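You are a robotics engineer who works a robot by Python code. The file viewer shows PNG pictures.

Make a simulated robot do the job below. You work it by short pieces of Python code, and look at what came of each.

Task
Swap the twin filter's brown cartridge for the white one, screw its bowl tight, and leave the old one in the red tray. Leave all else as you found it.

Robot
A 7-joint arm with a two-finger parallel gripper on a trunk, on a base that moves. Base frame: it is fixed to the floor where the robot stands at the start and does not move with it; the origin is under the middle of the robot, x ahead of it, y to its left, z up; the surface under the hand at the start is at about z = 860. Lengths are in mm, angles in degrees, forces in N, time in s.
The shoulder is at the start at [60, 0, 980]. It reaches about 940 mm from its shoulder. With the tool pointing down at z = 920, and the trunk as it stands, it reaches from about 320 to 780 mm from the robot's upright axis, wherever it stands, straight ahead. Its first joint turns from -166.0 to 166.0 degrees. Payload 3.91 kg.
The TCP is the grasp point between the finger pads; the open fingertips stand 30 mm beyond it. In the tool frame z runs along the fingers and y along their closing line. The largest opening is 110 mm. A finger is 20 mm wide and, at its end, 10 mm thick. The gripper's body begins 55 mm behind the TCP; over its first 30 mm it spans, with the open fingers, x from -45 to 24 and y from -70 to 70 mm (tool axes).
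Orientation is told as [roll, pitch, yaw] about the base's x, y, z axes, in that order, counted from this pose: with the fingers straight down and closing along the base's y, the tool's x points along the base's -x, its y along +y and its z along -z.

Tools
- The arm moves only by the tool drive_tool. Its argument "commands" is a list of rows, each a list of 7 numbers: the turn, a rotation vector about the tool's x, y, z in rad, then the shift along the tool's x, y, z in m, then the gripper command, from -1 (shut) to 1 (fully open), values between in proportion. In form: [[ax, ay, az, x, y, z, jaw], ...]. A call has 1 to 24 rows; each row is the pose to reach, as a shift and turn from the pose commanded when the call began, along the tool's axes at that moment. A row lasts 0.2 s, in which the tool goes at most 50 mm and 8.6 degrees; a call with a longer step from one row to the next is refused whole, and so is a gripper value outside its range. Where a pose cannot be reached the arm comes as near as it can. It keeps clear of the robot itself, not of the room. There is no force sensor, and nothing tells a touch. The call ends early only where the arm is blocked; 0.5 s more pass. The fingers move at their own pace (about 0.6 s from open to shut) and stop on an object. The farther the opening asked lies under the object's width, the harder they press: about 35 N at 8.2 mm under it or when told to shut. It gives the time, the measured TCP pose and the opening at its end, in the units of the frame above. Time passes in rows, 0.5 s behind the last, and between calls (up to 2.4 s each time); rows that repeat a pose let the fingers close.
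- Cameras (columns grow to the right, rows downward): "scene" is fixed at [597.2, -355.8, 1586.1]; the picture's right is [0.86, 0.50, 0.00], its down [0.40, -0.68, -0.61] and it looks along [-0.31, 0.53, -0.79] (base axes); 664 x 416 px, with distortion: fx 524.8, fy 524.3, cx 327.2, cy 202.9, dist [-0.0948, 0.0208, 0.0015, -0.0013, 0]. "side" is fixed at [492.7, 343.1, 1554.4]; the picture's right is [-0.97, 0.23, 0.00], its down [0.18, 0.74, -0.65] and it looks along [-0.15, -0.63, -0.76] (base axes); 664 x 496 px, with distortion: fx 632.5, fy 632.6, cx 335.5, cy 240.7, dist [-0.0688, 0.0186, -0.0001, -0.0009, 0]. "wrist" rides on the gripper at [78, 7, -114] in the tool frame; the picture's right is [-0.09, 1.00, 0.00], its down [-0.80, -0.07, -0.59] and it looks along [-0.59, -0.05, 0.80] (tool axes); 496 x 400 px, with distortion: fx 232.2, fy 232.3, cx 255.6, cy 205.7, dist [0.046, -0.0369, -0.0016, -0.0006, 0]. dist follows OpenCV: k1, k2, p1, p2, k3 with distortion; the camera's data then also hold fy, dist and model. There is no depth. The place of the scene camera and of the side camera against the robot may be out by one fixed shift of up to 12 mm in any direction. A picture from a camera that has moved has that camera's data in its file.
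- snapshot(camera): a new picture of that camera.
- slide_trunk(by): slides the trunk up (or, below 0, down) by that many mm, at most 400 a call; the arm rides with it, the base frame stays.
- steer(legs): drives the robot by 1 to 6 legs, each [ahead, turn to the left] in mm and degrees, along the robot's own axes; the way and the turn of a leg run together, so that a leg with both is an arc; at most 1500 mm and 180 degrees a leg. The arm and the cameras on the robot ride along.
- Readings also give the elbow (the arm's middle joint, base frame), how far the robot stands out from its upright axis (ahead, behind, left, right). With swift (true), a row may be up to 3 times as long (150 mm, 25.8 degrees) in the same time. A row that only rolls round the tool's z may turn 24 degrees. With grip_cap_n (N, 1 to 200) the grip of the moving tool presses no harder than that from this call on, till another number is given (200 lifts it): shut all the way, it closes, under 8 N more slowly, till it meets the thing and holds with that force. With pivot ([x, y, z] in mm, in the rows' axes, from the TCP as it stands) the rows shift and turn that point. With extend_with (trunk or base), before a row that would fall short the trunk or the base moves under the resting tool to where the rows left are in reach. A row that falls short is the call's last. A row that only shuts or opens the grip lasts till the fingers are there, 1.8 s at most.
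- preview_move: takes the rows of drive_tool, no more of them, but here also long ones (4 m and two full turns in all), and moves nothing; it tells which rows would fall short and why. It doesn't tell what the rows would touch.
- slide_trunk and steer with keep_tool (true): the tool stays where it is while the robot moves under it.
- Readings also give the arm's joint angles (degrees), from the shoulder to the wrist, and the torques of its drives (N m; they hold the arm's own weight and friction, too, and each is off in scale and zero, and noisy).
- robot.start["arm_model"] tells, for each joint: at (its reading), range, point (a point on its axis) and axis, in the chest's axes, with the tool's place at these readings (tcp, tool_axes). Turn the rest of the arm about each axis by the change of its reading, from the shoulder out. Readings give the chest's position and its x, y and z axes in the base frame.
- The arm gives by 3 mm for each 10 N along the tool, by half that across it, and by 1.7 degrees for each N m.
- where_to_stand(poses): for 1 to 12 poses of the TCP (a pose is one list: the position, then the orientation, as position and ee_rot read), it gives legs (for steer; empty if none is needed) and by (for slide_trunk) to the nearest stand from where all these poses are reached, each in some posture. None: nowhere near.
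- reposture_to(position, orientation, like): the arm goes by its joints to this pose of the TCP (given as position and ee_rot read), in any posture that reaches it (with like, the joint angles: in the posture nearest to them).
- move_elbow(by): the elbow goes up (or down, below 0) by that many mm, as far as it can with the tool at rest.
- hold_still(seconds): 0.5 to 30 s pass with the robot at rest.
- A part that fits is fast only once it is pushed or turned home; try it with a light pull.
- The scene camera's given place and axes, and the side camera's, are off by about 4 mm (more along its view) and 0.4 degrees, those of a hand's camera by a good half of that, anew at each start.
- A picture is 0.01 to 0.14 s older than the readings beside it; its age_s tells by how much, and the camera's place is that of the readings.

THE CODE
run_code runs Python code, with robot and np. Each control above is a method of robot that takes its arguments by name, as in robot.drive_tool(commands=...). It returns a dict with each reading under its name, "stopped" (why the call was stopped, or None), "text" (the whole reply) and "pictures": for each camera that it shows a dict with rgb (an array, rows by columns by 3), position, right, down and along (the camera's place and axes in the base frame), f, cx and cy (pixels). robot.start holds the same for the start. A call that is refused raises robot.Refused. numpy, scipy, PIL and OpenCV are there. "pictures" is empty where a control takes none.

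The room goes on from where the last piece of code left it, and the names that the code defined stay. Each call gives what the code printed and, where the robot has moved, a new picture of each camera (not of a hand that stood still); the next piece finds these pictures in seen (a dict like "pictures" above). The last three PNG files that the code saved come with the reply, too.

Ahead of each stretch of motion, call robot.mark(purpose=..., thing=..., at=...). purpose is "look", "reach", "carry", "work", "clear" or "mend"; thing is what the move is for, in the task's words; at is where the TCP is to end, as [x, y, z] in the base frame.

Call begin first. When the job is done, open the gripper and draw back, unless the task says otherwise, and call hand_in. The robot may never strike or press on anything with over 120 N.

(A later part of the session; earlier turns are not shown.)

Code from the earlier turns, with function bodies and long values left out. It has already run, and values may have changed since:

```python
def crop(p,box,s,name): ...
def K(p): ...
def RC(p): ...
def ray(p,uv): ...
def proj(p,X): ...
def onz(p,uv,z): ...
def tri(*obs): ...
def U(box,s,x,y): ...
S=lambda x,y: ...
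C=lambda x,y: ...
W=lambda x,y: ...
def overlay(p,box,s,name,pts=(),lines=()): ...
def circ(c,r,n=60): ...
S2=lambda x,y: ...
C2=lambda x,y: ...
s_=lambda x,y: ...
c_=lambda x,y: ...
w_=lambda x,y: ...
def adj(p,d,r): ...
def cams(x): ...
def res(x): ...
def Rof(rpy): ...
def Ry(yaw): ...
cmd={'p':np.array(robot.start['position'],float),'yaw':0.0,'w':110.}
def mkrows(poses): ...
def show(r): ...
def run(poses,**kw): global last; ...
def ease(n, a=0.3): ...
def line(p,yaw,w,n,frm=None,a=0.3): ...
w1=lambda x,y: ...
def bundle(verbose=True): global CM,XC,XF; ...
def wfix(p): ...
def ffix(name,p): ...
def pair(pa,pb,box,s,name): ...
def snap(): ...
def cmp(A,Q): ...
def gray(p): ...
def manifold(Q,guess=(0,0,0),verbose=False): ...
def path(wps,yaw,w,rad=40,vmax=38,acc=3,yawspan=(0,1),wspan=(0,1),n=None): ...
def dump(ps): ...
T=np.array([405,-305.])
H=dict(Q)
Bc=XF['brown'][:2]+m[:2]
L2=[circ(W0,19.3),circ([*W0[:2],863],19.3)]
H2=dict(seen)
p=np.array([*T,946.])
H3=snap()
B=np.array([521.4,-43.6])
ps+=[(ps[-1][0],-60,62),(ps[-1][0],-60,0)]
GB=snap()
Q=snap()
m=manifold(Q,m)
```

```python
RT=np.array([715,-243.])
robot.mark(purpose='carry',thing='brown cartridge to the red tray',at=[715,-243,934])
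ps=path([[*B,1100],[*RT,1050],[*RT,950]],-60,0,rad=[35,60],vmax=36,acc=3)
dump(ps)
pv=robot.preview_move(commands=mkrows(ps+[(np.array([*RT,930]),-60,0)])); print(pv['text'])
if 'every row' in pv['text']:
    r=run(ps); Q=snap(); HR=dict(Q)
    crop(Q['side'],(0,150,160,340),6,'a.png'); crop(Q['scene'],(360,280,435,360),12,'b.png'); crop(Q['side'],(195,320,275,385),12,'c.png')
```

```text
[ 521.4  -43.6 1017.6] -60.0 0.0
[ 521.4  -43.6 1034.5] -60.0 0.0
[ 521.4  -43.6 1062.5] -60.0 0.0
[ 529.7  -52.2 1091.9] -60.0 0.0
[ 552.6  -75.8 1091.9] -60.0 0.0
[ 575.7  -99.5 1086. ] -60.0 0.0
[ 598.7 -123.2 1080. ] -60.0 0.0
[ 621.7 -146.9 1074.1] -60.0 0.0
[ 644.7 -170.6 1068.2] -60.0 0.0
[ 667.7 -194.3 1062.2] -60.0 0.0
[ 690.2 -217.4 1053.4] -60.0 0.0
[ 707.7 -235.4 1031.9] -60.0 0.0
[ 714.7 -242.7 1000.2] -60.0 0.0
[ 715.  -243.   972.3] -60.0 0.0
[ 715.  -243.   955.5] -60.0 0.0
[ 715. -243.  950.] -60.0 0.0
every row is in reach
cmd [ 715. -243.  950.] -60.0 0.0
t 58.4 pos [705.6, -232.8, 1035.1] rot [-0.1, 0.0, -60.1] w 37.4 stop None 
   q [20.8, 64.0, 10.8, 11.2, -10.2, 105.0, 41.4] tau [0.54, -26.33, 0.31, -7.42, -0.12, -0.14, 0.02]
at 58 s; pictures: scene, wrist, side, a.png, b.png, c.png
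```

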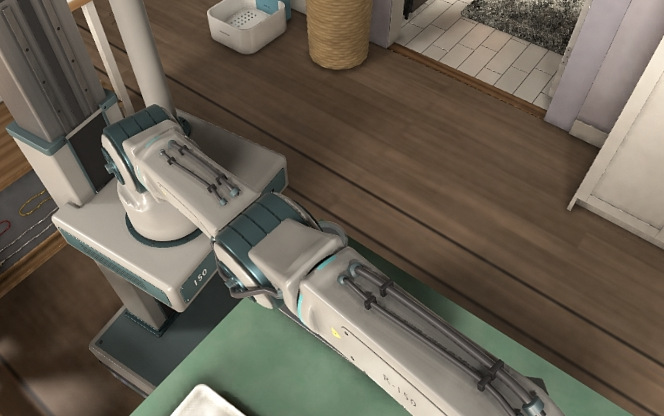

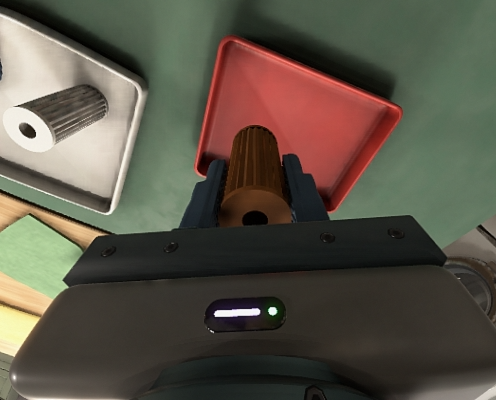

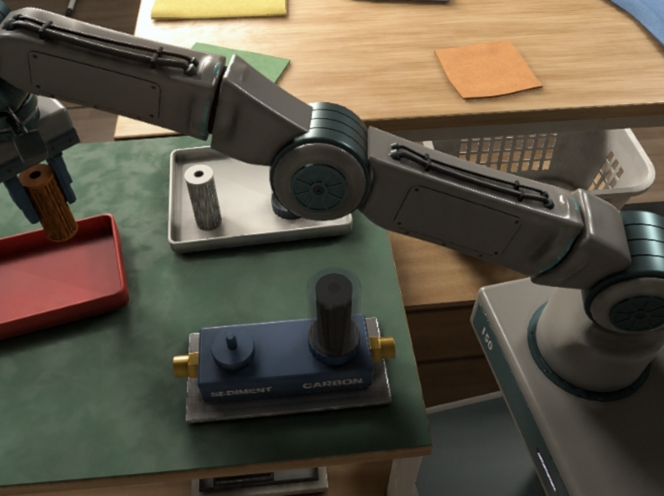

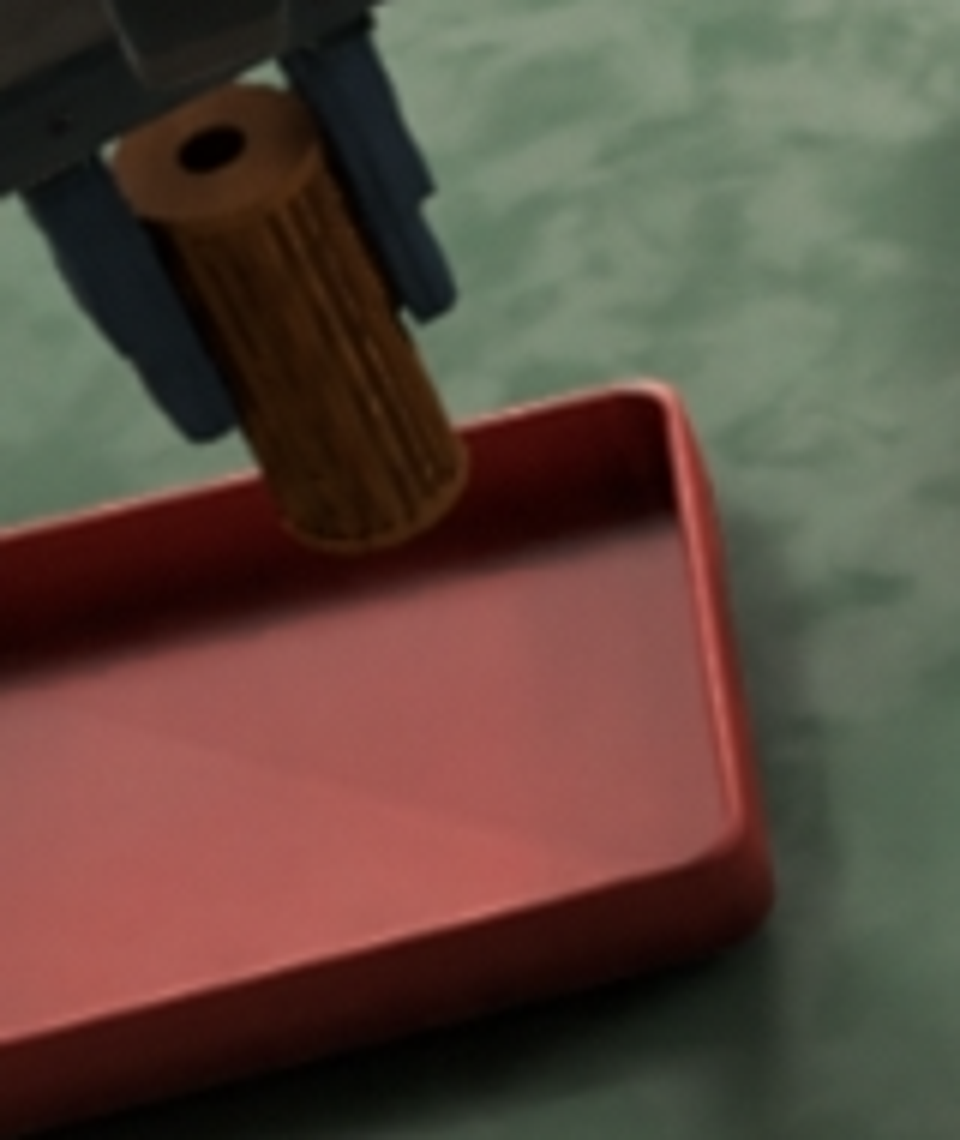

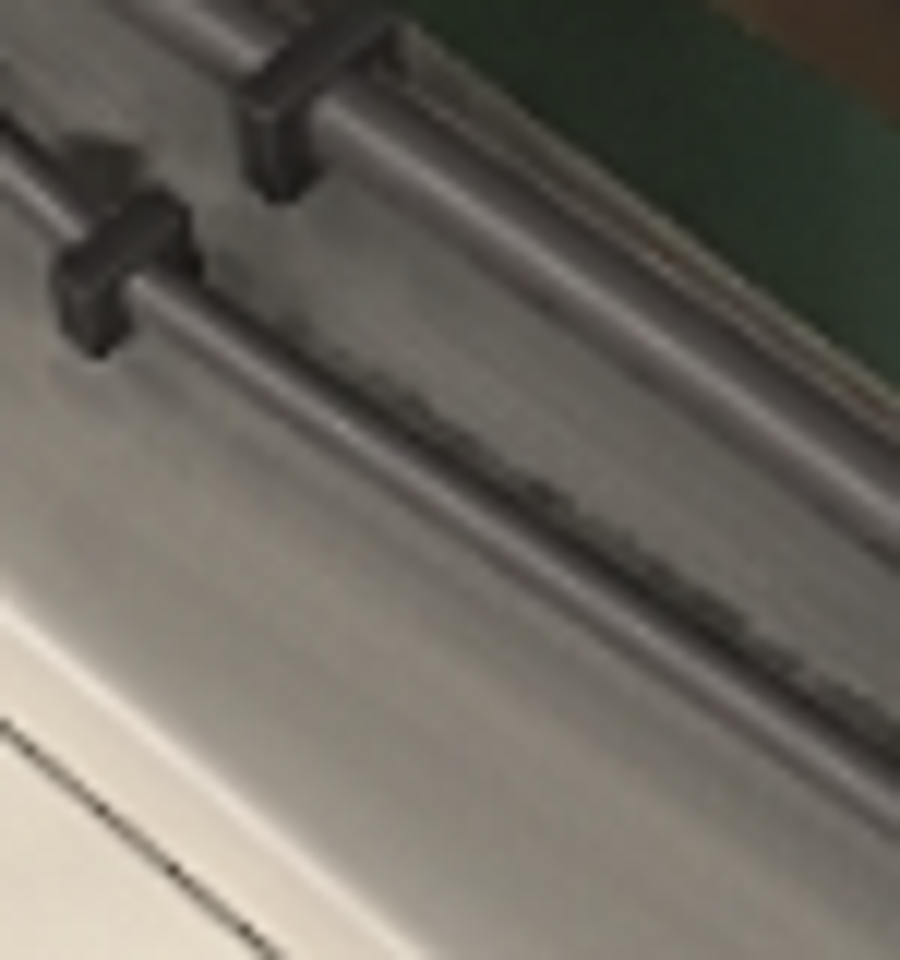

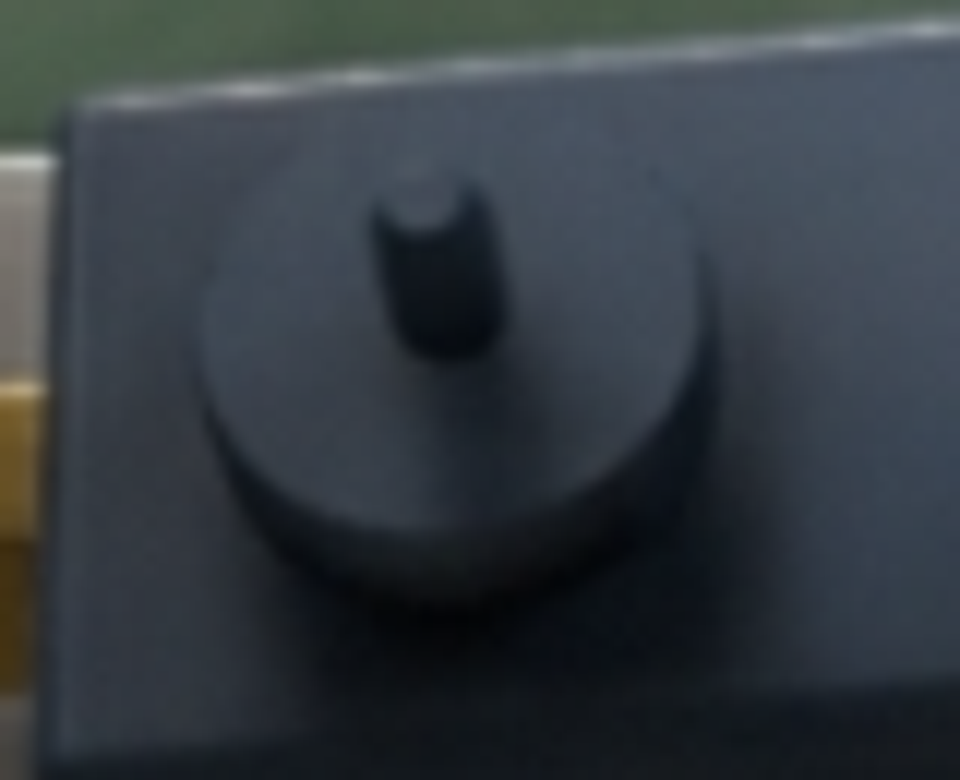

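```python
print(last['text'])
cmd['p']=np.array([705.6,-232.8,1034.2])
ps=line([705.6,-232.8,934],-60,0,8)
print(robot.preview_move(commands=mkrows(ps))['text'])
w=wfix(HR['wrist']); sd=ffix('side',HR['side'])
print('red rim corners',tri((w,(226,36)),(sd,U((0,150),6,735,845))), tri((w,(197,175)),(sd,U((0,150),6,665,385))))
print([onz(w,uv,893).round(0) for uv in [(226,36),(403,106),(335,212),(197,175)]])
overlay(w,(0,60,160,200),7,'a.png',lines=L2)
```

```text
clock: 58.4
position: [705.6, -232.8, 1035.1]
ee_rot: [-0.1, 0.0, -60.1]
width: 37.4
joint angles: [20.8, 64.0, 10.8, 11.2, -10.2, 105.0, 41.4]
joint torques: [0.54, -26.33, 0.31, -7.42, -0.12, -0.14, 0.02]
elbow: [398.3, -120.3, 1112.4]
out of reach, approached as far as the arm can: row 12 (row 12: the arm is stretched; short by 3.0 mm and 0.0 degrees)
joints allow a turn about the tool's z of: [130.0, -210.0]
trunk travel left (down, up): [-425.0, 185.0]
robot x, y, heading: [-0.1, -1.4, 0.1]
stands out: [766.0, 250.0, 258.0, 281.0]
chest position: [-1.0, -0.0, 979.6]
chest axes: [[1.0, 0.0, 0.0003], [0.0, 1.0, -0.0001], [-0.0003, 0.0001, 1.0]]
every row is in reach
red rim corners (array([ 652. , -176. ,  891.9]), [0.4, 0.4]) (array([ 668. , -327.9,  882.5]), [0.4, 0.4])
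[array([ 653., -176.,  893.]), array([ 839., -154.,  893.]), array([ 860., -297.,  893.]), array([ 668., -322.,  893.])]
at 58 s; pictures: scene, wrist, side, a.png
```

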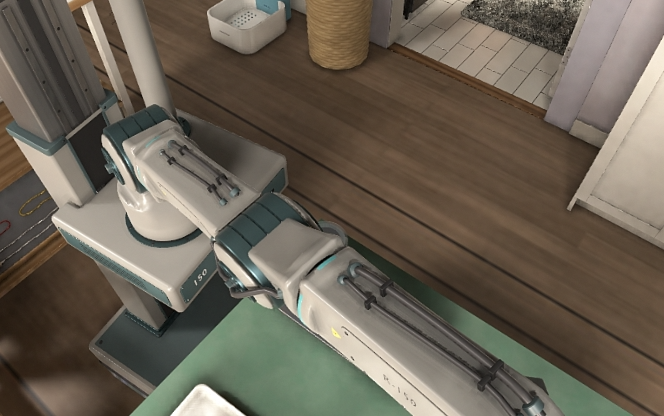

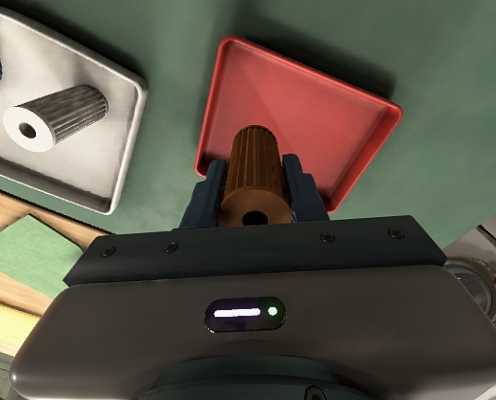

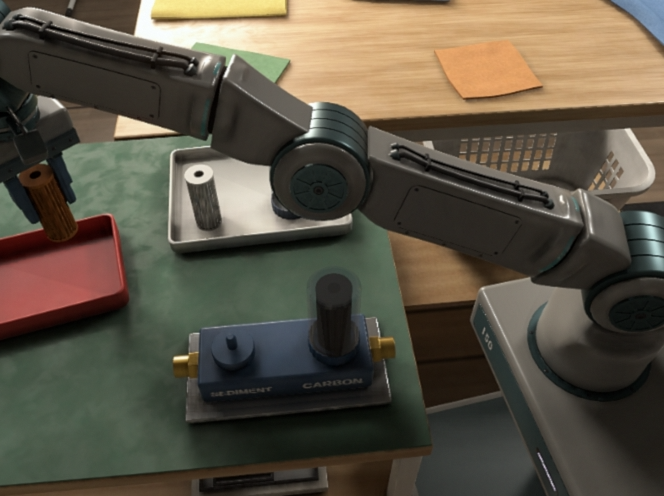

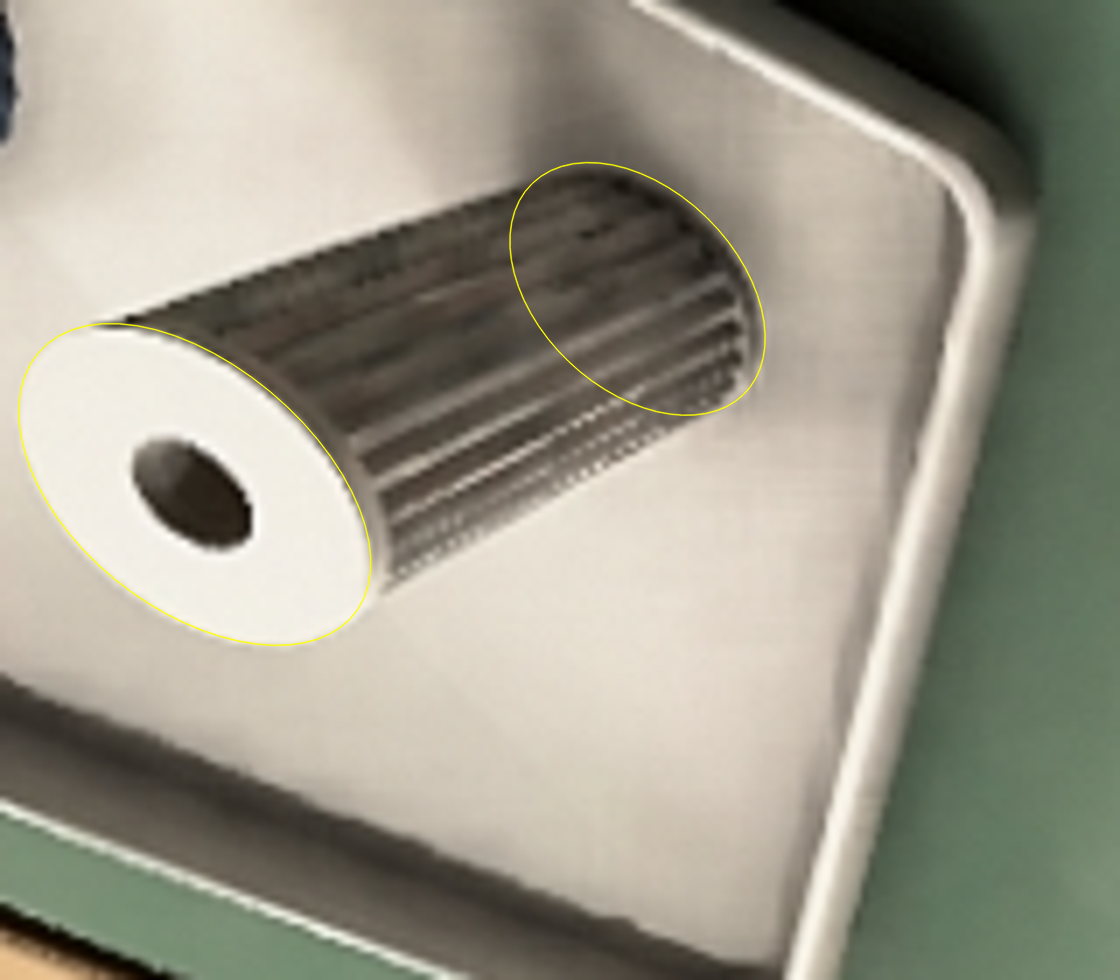

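```python
RT=np.array([705.6,-232.8])
robot.mark(purpose='carry',thing='brown cartridge to the red tray',at=[706,-233,934])
r=run(line([*RT,939],-60,0,7,a=.4)); print(r['text'])
Q=snap(); crop(Q['side'],(20,180,160,320),7,'a.png'); crop(Q['wrist'],(185,80,325,235),6,'b.png')
```

```text
cmd [ 705.6 -232.8  939. ] -60.0 0.0
t 60.2 pos [705.4, -233.6, 940.0] rot [-0.2, 0.1, -60.1] w 37.4 stop None 
   q [23.8, 55.9, 11.0, 43.7, -9.4, 81.1, 44.0] tau [0.41, -26.69, 1.25, -8.29, -0.01, -0.17, 0.03]
clock: 60.2
position: [705.4, -233.6, 940.0]
ee_rot: [-0.2, 0.1, -60.1]
width: 37.4
joint angles: [23.8, 55.9, 11.0, 43.7, -9.4, 81.1, 44.0]
joint torques: [0.41, -26.69, 1.25, -8.29, -0.01, -0.17, 0.03]
elbow: [371.4, -129.6, 1158.9]
joints allow a turn about the tool's z of: [140.0, -230.0]
trunk travel left (down, up): [-425.0, 185.0]
robot x, y, heading: [-0.1, -1.4, 0.1]
stands out: [766.0, 250.0, 258.0, 281.0]
chest position: [-0.6, -0.1, 980.3]
chest axes: [[1.0, 0.0, -0.0002], [0.0, 1.0, 0.0], [0.0002, 0.0, 1.0]]
at 60 s; pictures: scene, wrist, side, a.png, b.png
```

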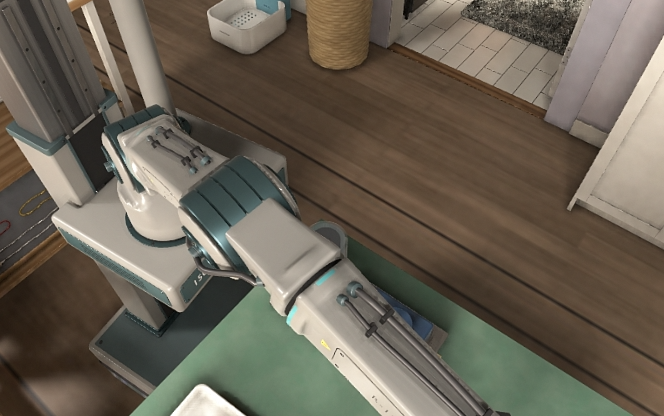

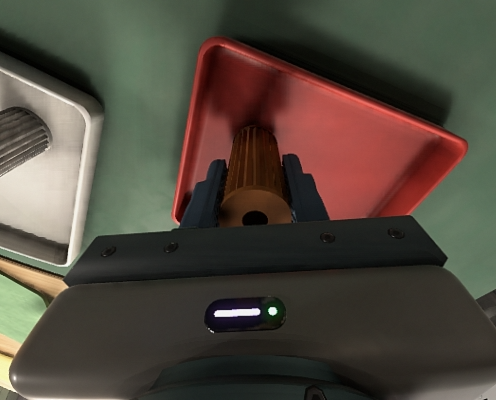

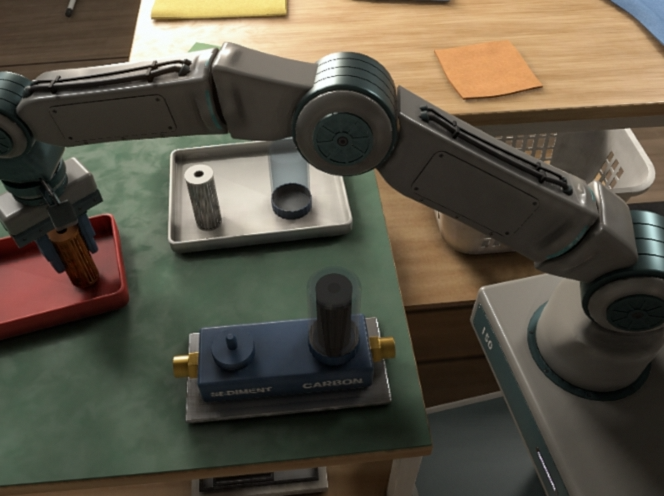

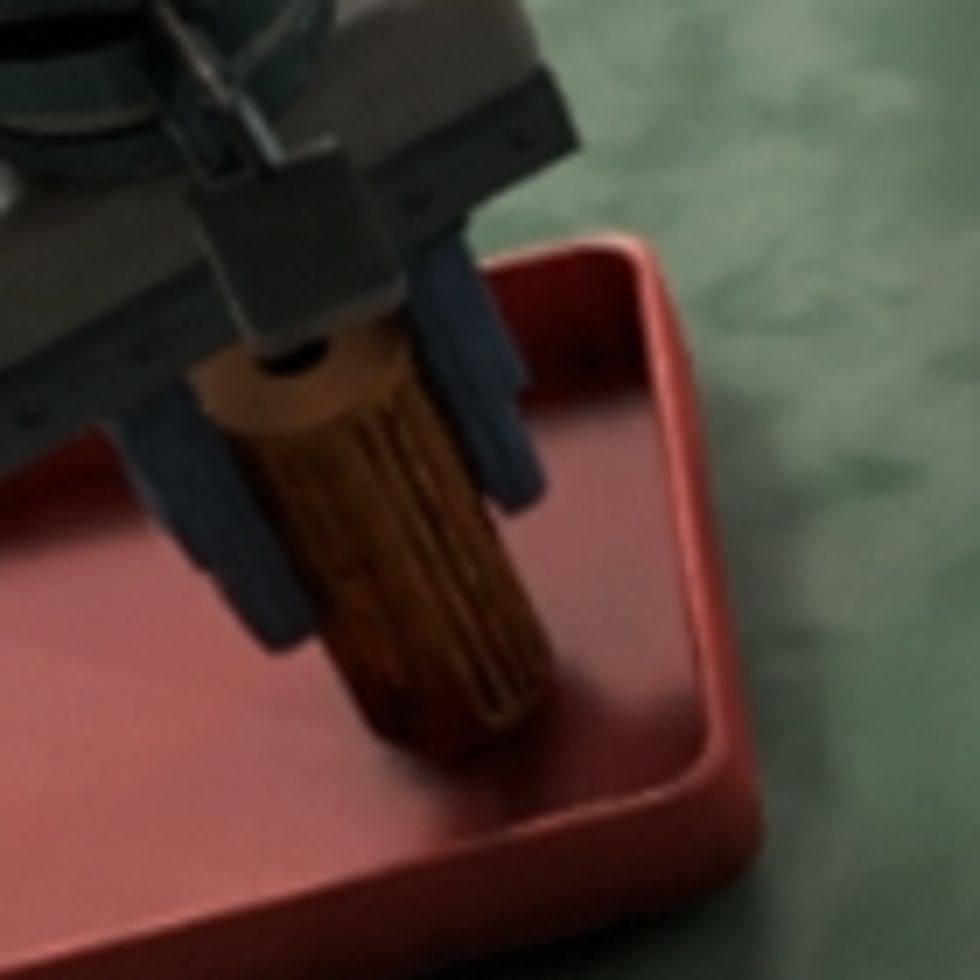

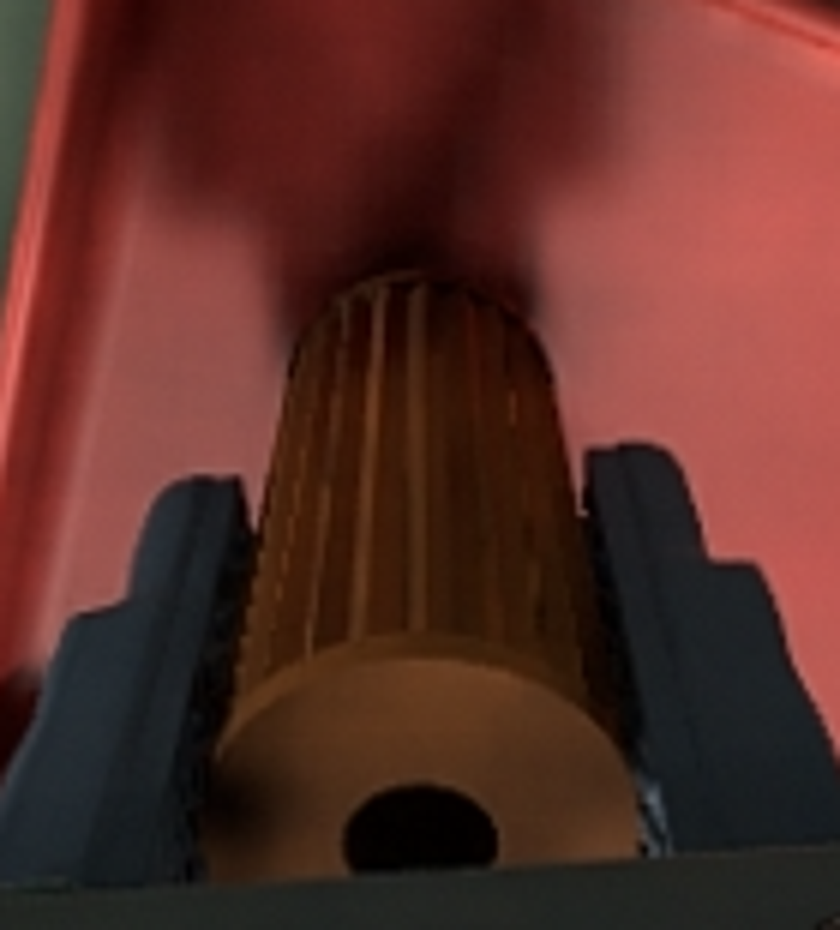

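```python
r=run(line([*RT,933],-60,0,2,a=.4))
```

```text
cmd [ 705.6 -232.8  933. ] -60.0 0.0
t 60.9 pos [706.2, -231.4, 934.7] rot [-0.2, 0.1, -60.1] w 37.4 stop None 
   q [23.8, 56.1, 11.0, 44.3, -9.4, 80.3, 44.1] tau [0.4, -26.12, 1.27, -8.3, -0.03, -0.16, 0.05]
at 61 s; pictures: scene, wrist, side
```

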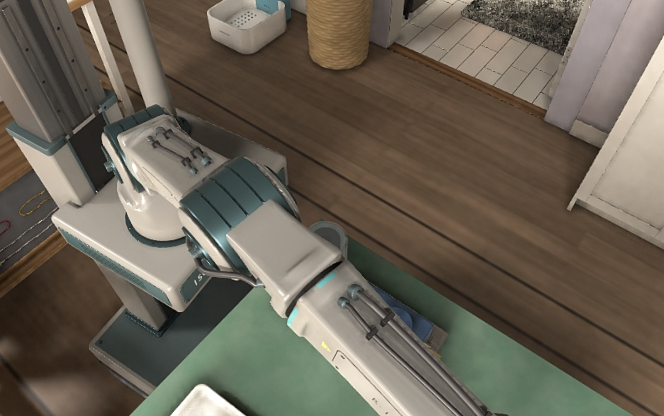

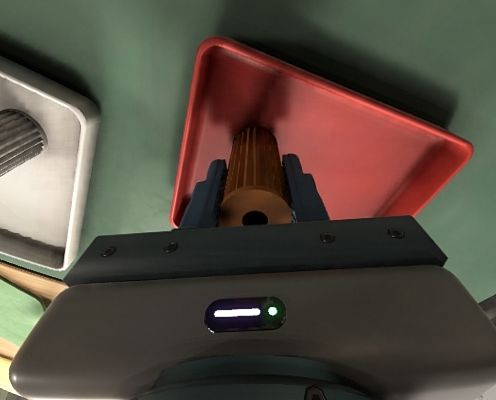

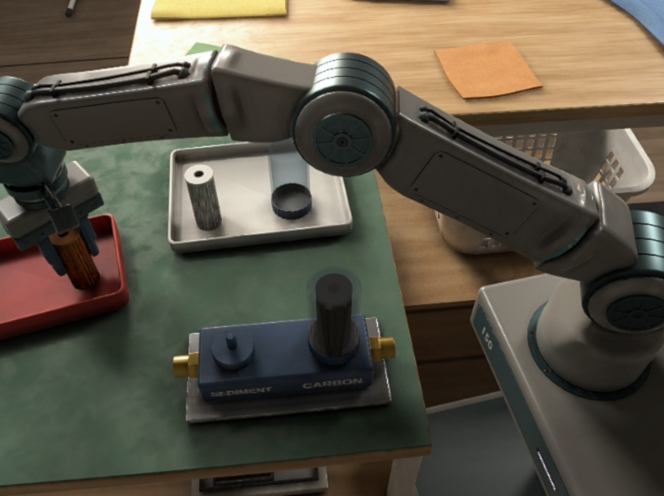

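```python
robot.mark(purpose='clear',thing='brown cartridge',at=[706,-233,1010])
p=np.array([*RT,931.8])
r=run([(p,-60,0),(p,-60,64)])
Wc=np.array([531.0,-299.8])
robot.mark(purpose='reach',thing='white cartridge',at=[531,-300,934])
ps=path([[*RT,1022],[*Wc,1030],[*Wc,1000]],-60,68,rad=[24,28],vmax=36,acc=3)
dump(ps)
r=run(ps); print(r['text'][300:600])
Q=snap(); HW=dict(Q)
overlay(wfix(Q['wrist']),(190,60,330,230),6,'a.png',lines=[circ([*Wc,957],19.3),circ([*Wc,862],19.3)])
crop(Q['side'],(20,180,160,320),7,'b.png')
```

```text
cmd [ 705.6 -232.8  931.8] -60 64
t 61.6 pos [707.1, -232.8, 932.5] rot [-0.2, 0.1, -60.1] w 64.3 stop None 
   q [23.8, 56.2, 11.0, 44.3, -9.4, 80.2, 44.1] tau [0.3, -25.81, 1.34, -8.53, -0.02, -0.1, 0.06]
[ 705.6 -232.8  937.8] -60.0 64.4
[ 705.6 -232.8  955.8] -60.0 64.7
[ 705.6 -232.8  985.8] -60.0 65.1
[ 697.1 -236.1 1018.9] -60.0 65.5
[ 664.2 -248.7 1023.9] -60.0 65.8
[ 630.7 -261.6 1025.4] -60.0 66.2
[ 597.1 -274.4 1027. ] -60.0 66.5
[ 563.6 -287.3 1028.5] -60.0 66.9
[ 537.2 -297.4 1022.3] -60.0 67.3
[ 531.1 -299.7 1006. ] -60.0 67.6
[ 531.  -299.8 1000. ] -60.0 68.0
cmd [ 531.  -299.8 1000. ] -60.0 68.0
t 64.2 pos [531.6, -299.9, 1002.0] rot [0.1, 0.0, -60.0] w 67.5 stop None 
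   q [39.0, 29.2, 9.4, 81.8, -4.6, 69.4, 31.0] tau [0.44, -20.06, 0.83, -8.12, -0.13, -0.05, 0.03]
ravel left (down, up): [-425.0, 185.0]
robot x, y, heading: [-0.1, -1.4, 0.1]
stands out: [591.0, 250.0, 258.0, 354.0]
chest position: [-0.5, -0.2, 980.3]
chest axes: [[1.0, 0.0, -0.0003], [0.0, 1.0, 0.0001], [0.0003, -0.0001, 1.0]]
at 64 s; pictures: scene, wrist, side, a.png, b.png
```

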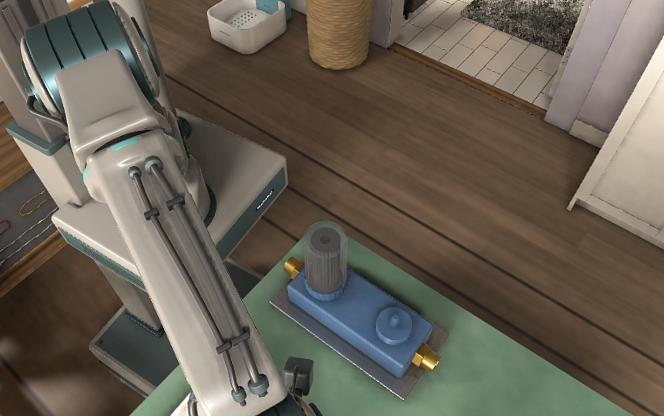

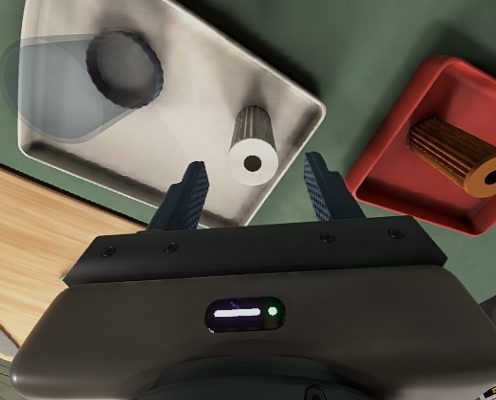

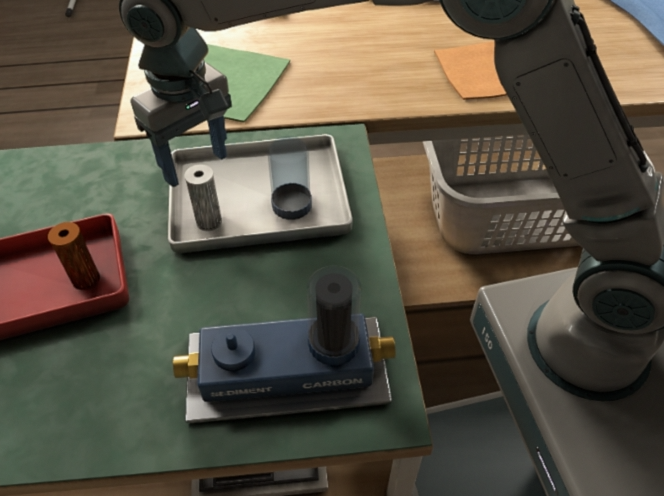

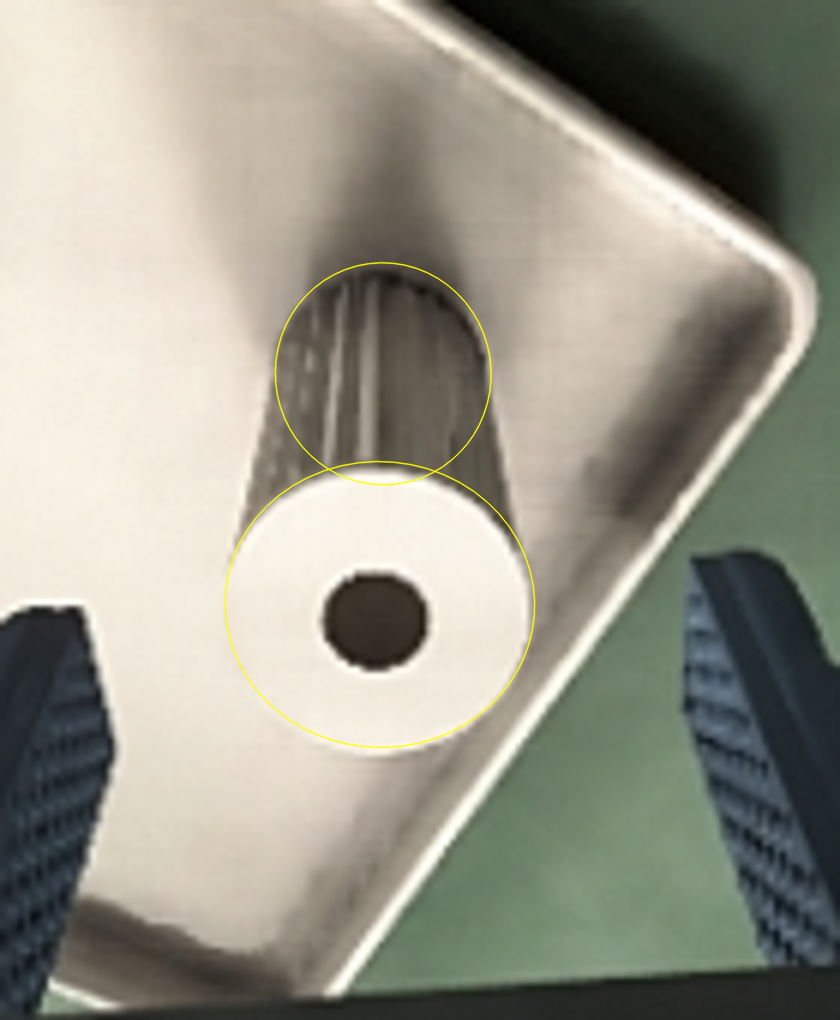

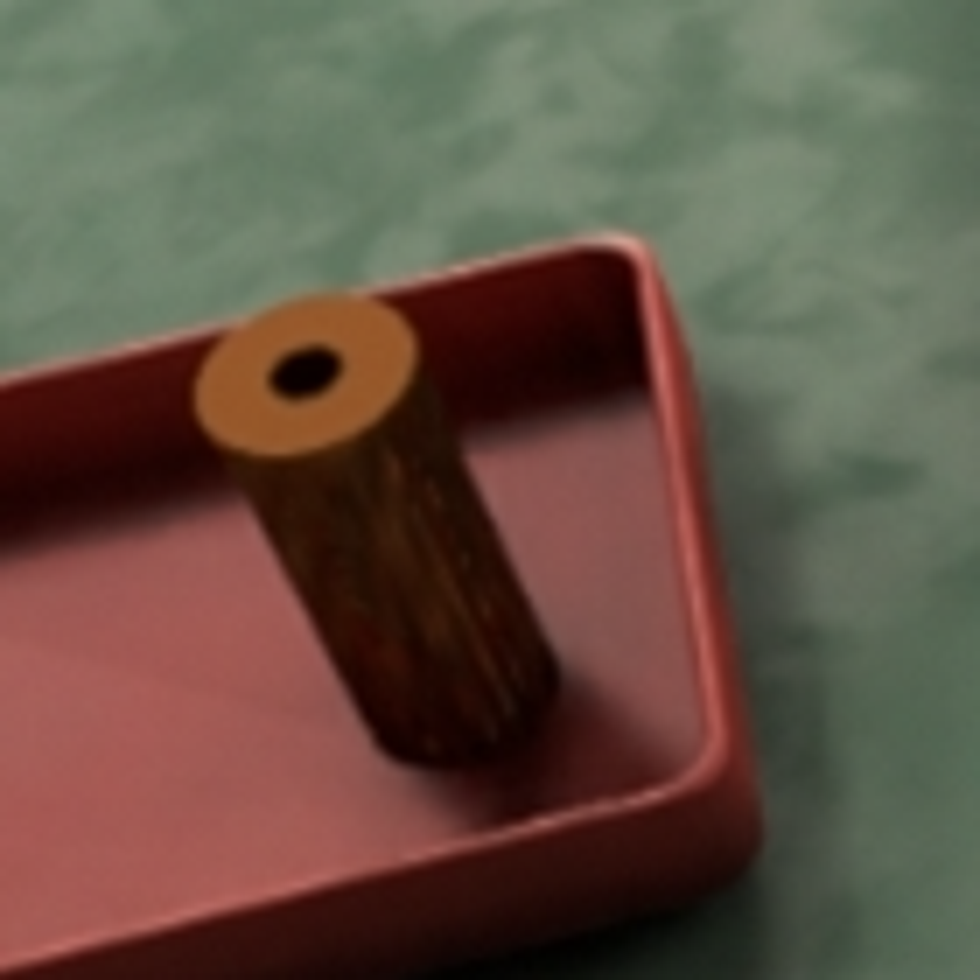

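```python
Wc=np.array([530.1,-300.6])
ps=line([*Wc,934],-60,60,5,a=.4); ps+=[(ps[-1][0],-60,60),(ps[-1][0],-60,0)]
r=run(ps)
GW=snap(); pair(GB['wrist'],GW['wrist'],(185,80,325,235),5,'a.png')
L3=[circ([*Bc,923],5.7),circ([*Bc,943],4.5),circ([*Bc,923],24)]
overlay(ffix('scene',HW['scene']),(370,300,420,350),14,'b.png',lines=L3)
overlay(ffix('side',HW['side']),(207,325,262,378),14,'c.png',lines=L3)
```

```text
cmd [ 530.1 -300.6  934. ] -60 0
t 66.4 pos [529.8, -301.8, 934.8] rot [0.1, 0.1, -60.0] w 37.5 stop None 
   q [39.7, 32.8, 10.1, 87.4, -6.0, 60.4, 31.8] tau [0.37, -19.95, 1.18, -7.55, -0.05, -0.12, 0.04]
at 66 s; pictures: scene, wrist, side, a.png, b.png, c.png
```

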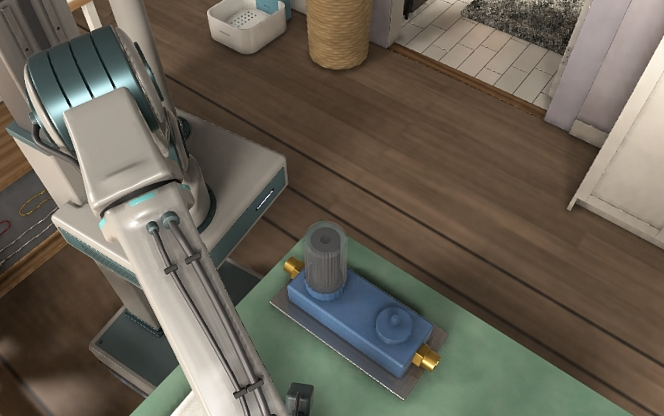

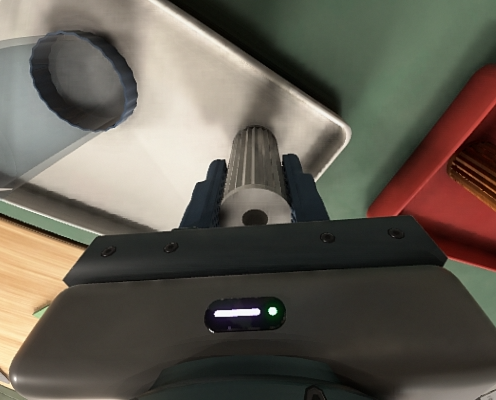

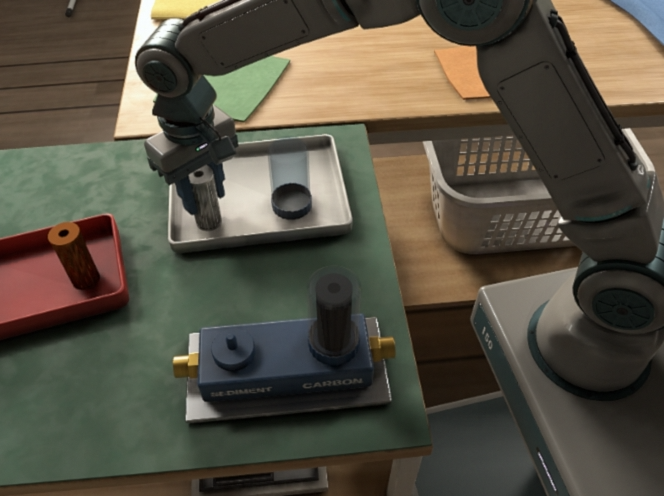

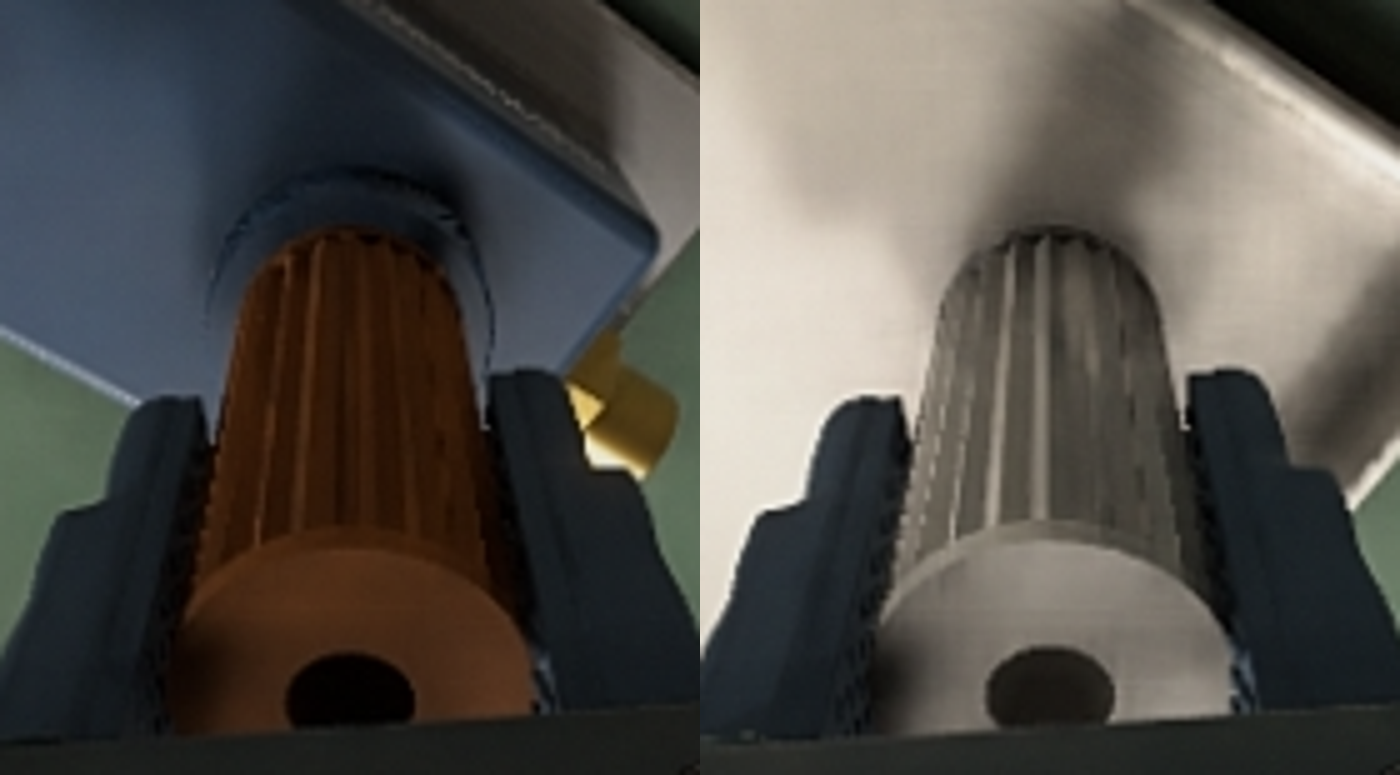

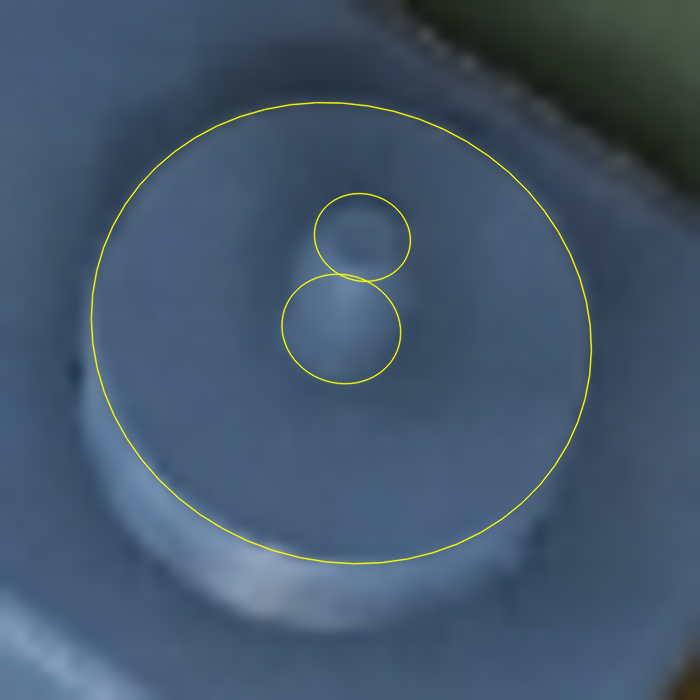

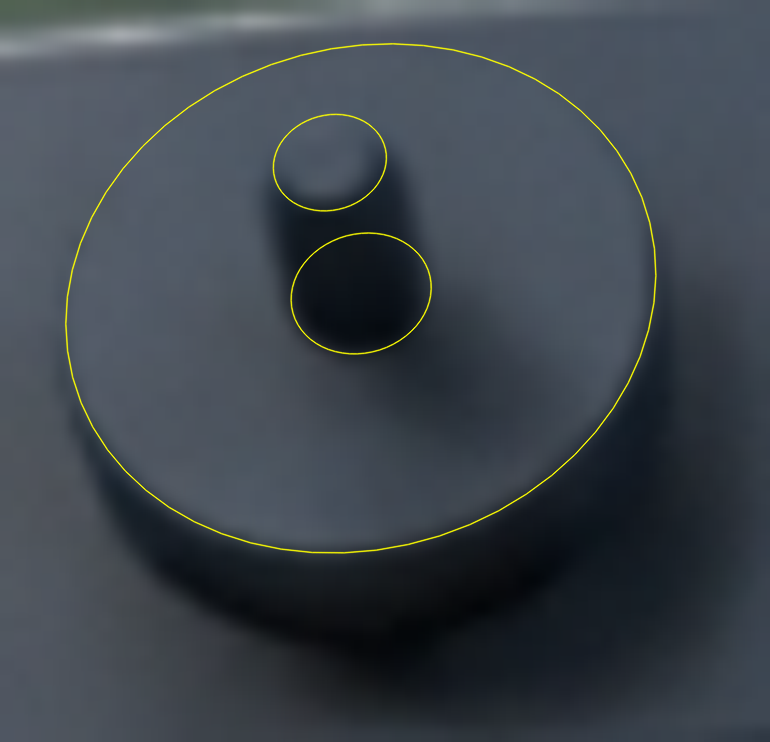

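```python
robot.mark(purpose='carry',thing='white cartridge to the spigot',at=[521.4,-43.6,996])
ps=path([[*Wc,1040],[*B,1062],[*B,1024]],-60,0,rad=[60,34],vmax=36,acc=3)
dump(ps)
r=run(ps)
Q=snap(); HI=dict(Q)
def hole(p,name):
    pass
tp=np.array([*B,1024.9]); 
L3=[circ([*Bc,952],19),circ([*Bc,923],24)]
overlay(ffix('scene',Q['scene']),(365,280,435,350),11,'a.png',lines=L3)
overlay(ffix('side',Q['side']),(197,305,267,378),11,'b.png',lines=L3)
pair(GB['wrist'],Q['wrist'],(185,80,325,235),5,'c.png')
```

```text
[ 530.1 -300.6  939.6] -60.0 0.0
[ 530.1 -300.6  956.4] -60.0 0.0
[ 530.1 -300.5  984.2] -60.0 0.0
[ 529.8 -292.7 1016.4] -60.0 0.0
[ 529.  -268.4 1038.5] -60.0 0.0
[ 527.9 -236.  1045.5] -60.0 0.0
[ 526.8 -202.7 1048.4] -60.0 0.0
[ 525.7 -169.4 1051.2] -60.0 0.0
[ 524.5 -136.1 1054.1] -60.0 0.0
[ 523.4 -102.9 1056.9] -60.0 0.0
[ 522.3  -69.6 1059.2] -60.0 0.0
[ 521.5  -47.  1045.7] -60.0 0.0
[ 521.4  -43.6 1029.5] -60.0 0.0
[ 521.4  -43.6 1024. ] -60.0 0.0
cmd [ 521.4  -43.6 1024. ] -60.0 0.0
t 69.7 pos [521.1, -44.2, 1023.2] rot [0.0, 0.0, -60.0] w 37.5 stop None 
   q [20.7, 14.7, 18.3, 100.3, -4.9, 65.7, 59.1] tau [-0.07, -14.4, 1.15, -8.53, 0.08, 0.0, 0.0]
at 70 s; pictures: scene, wrist, side, a.png, b.png, c.png
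```

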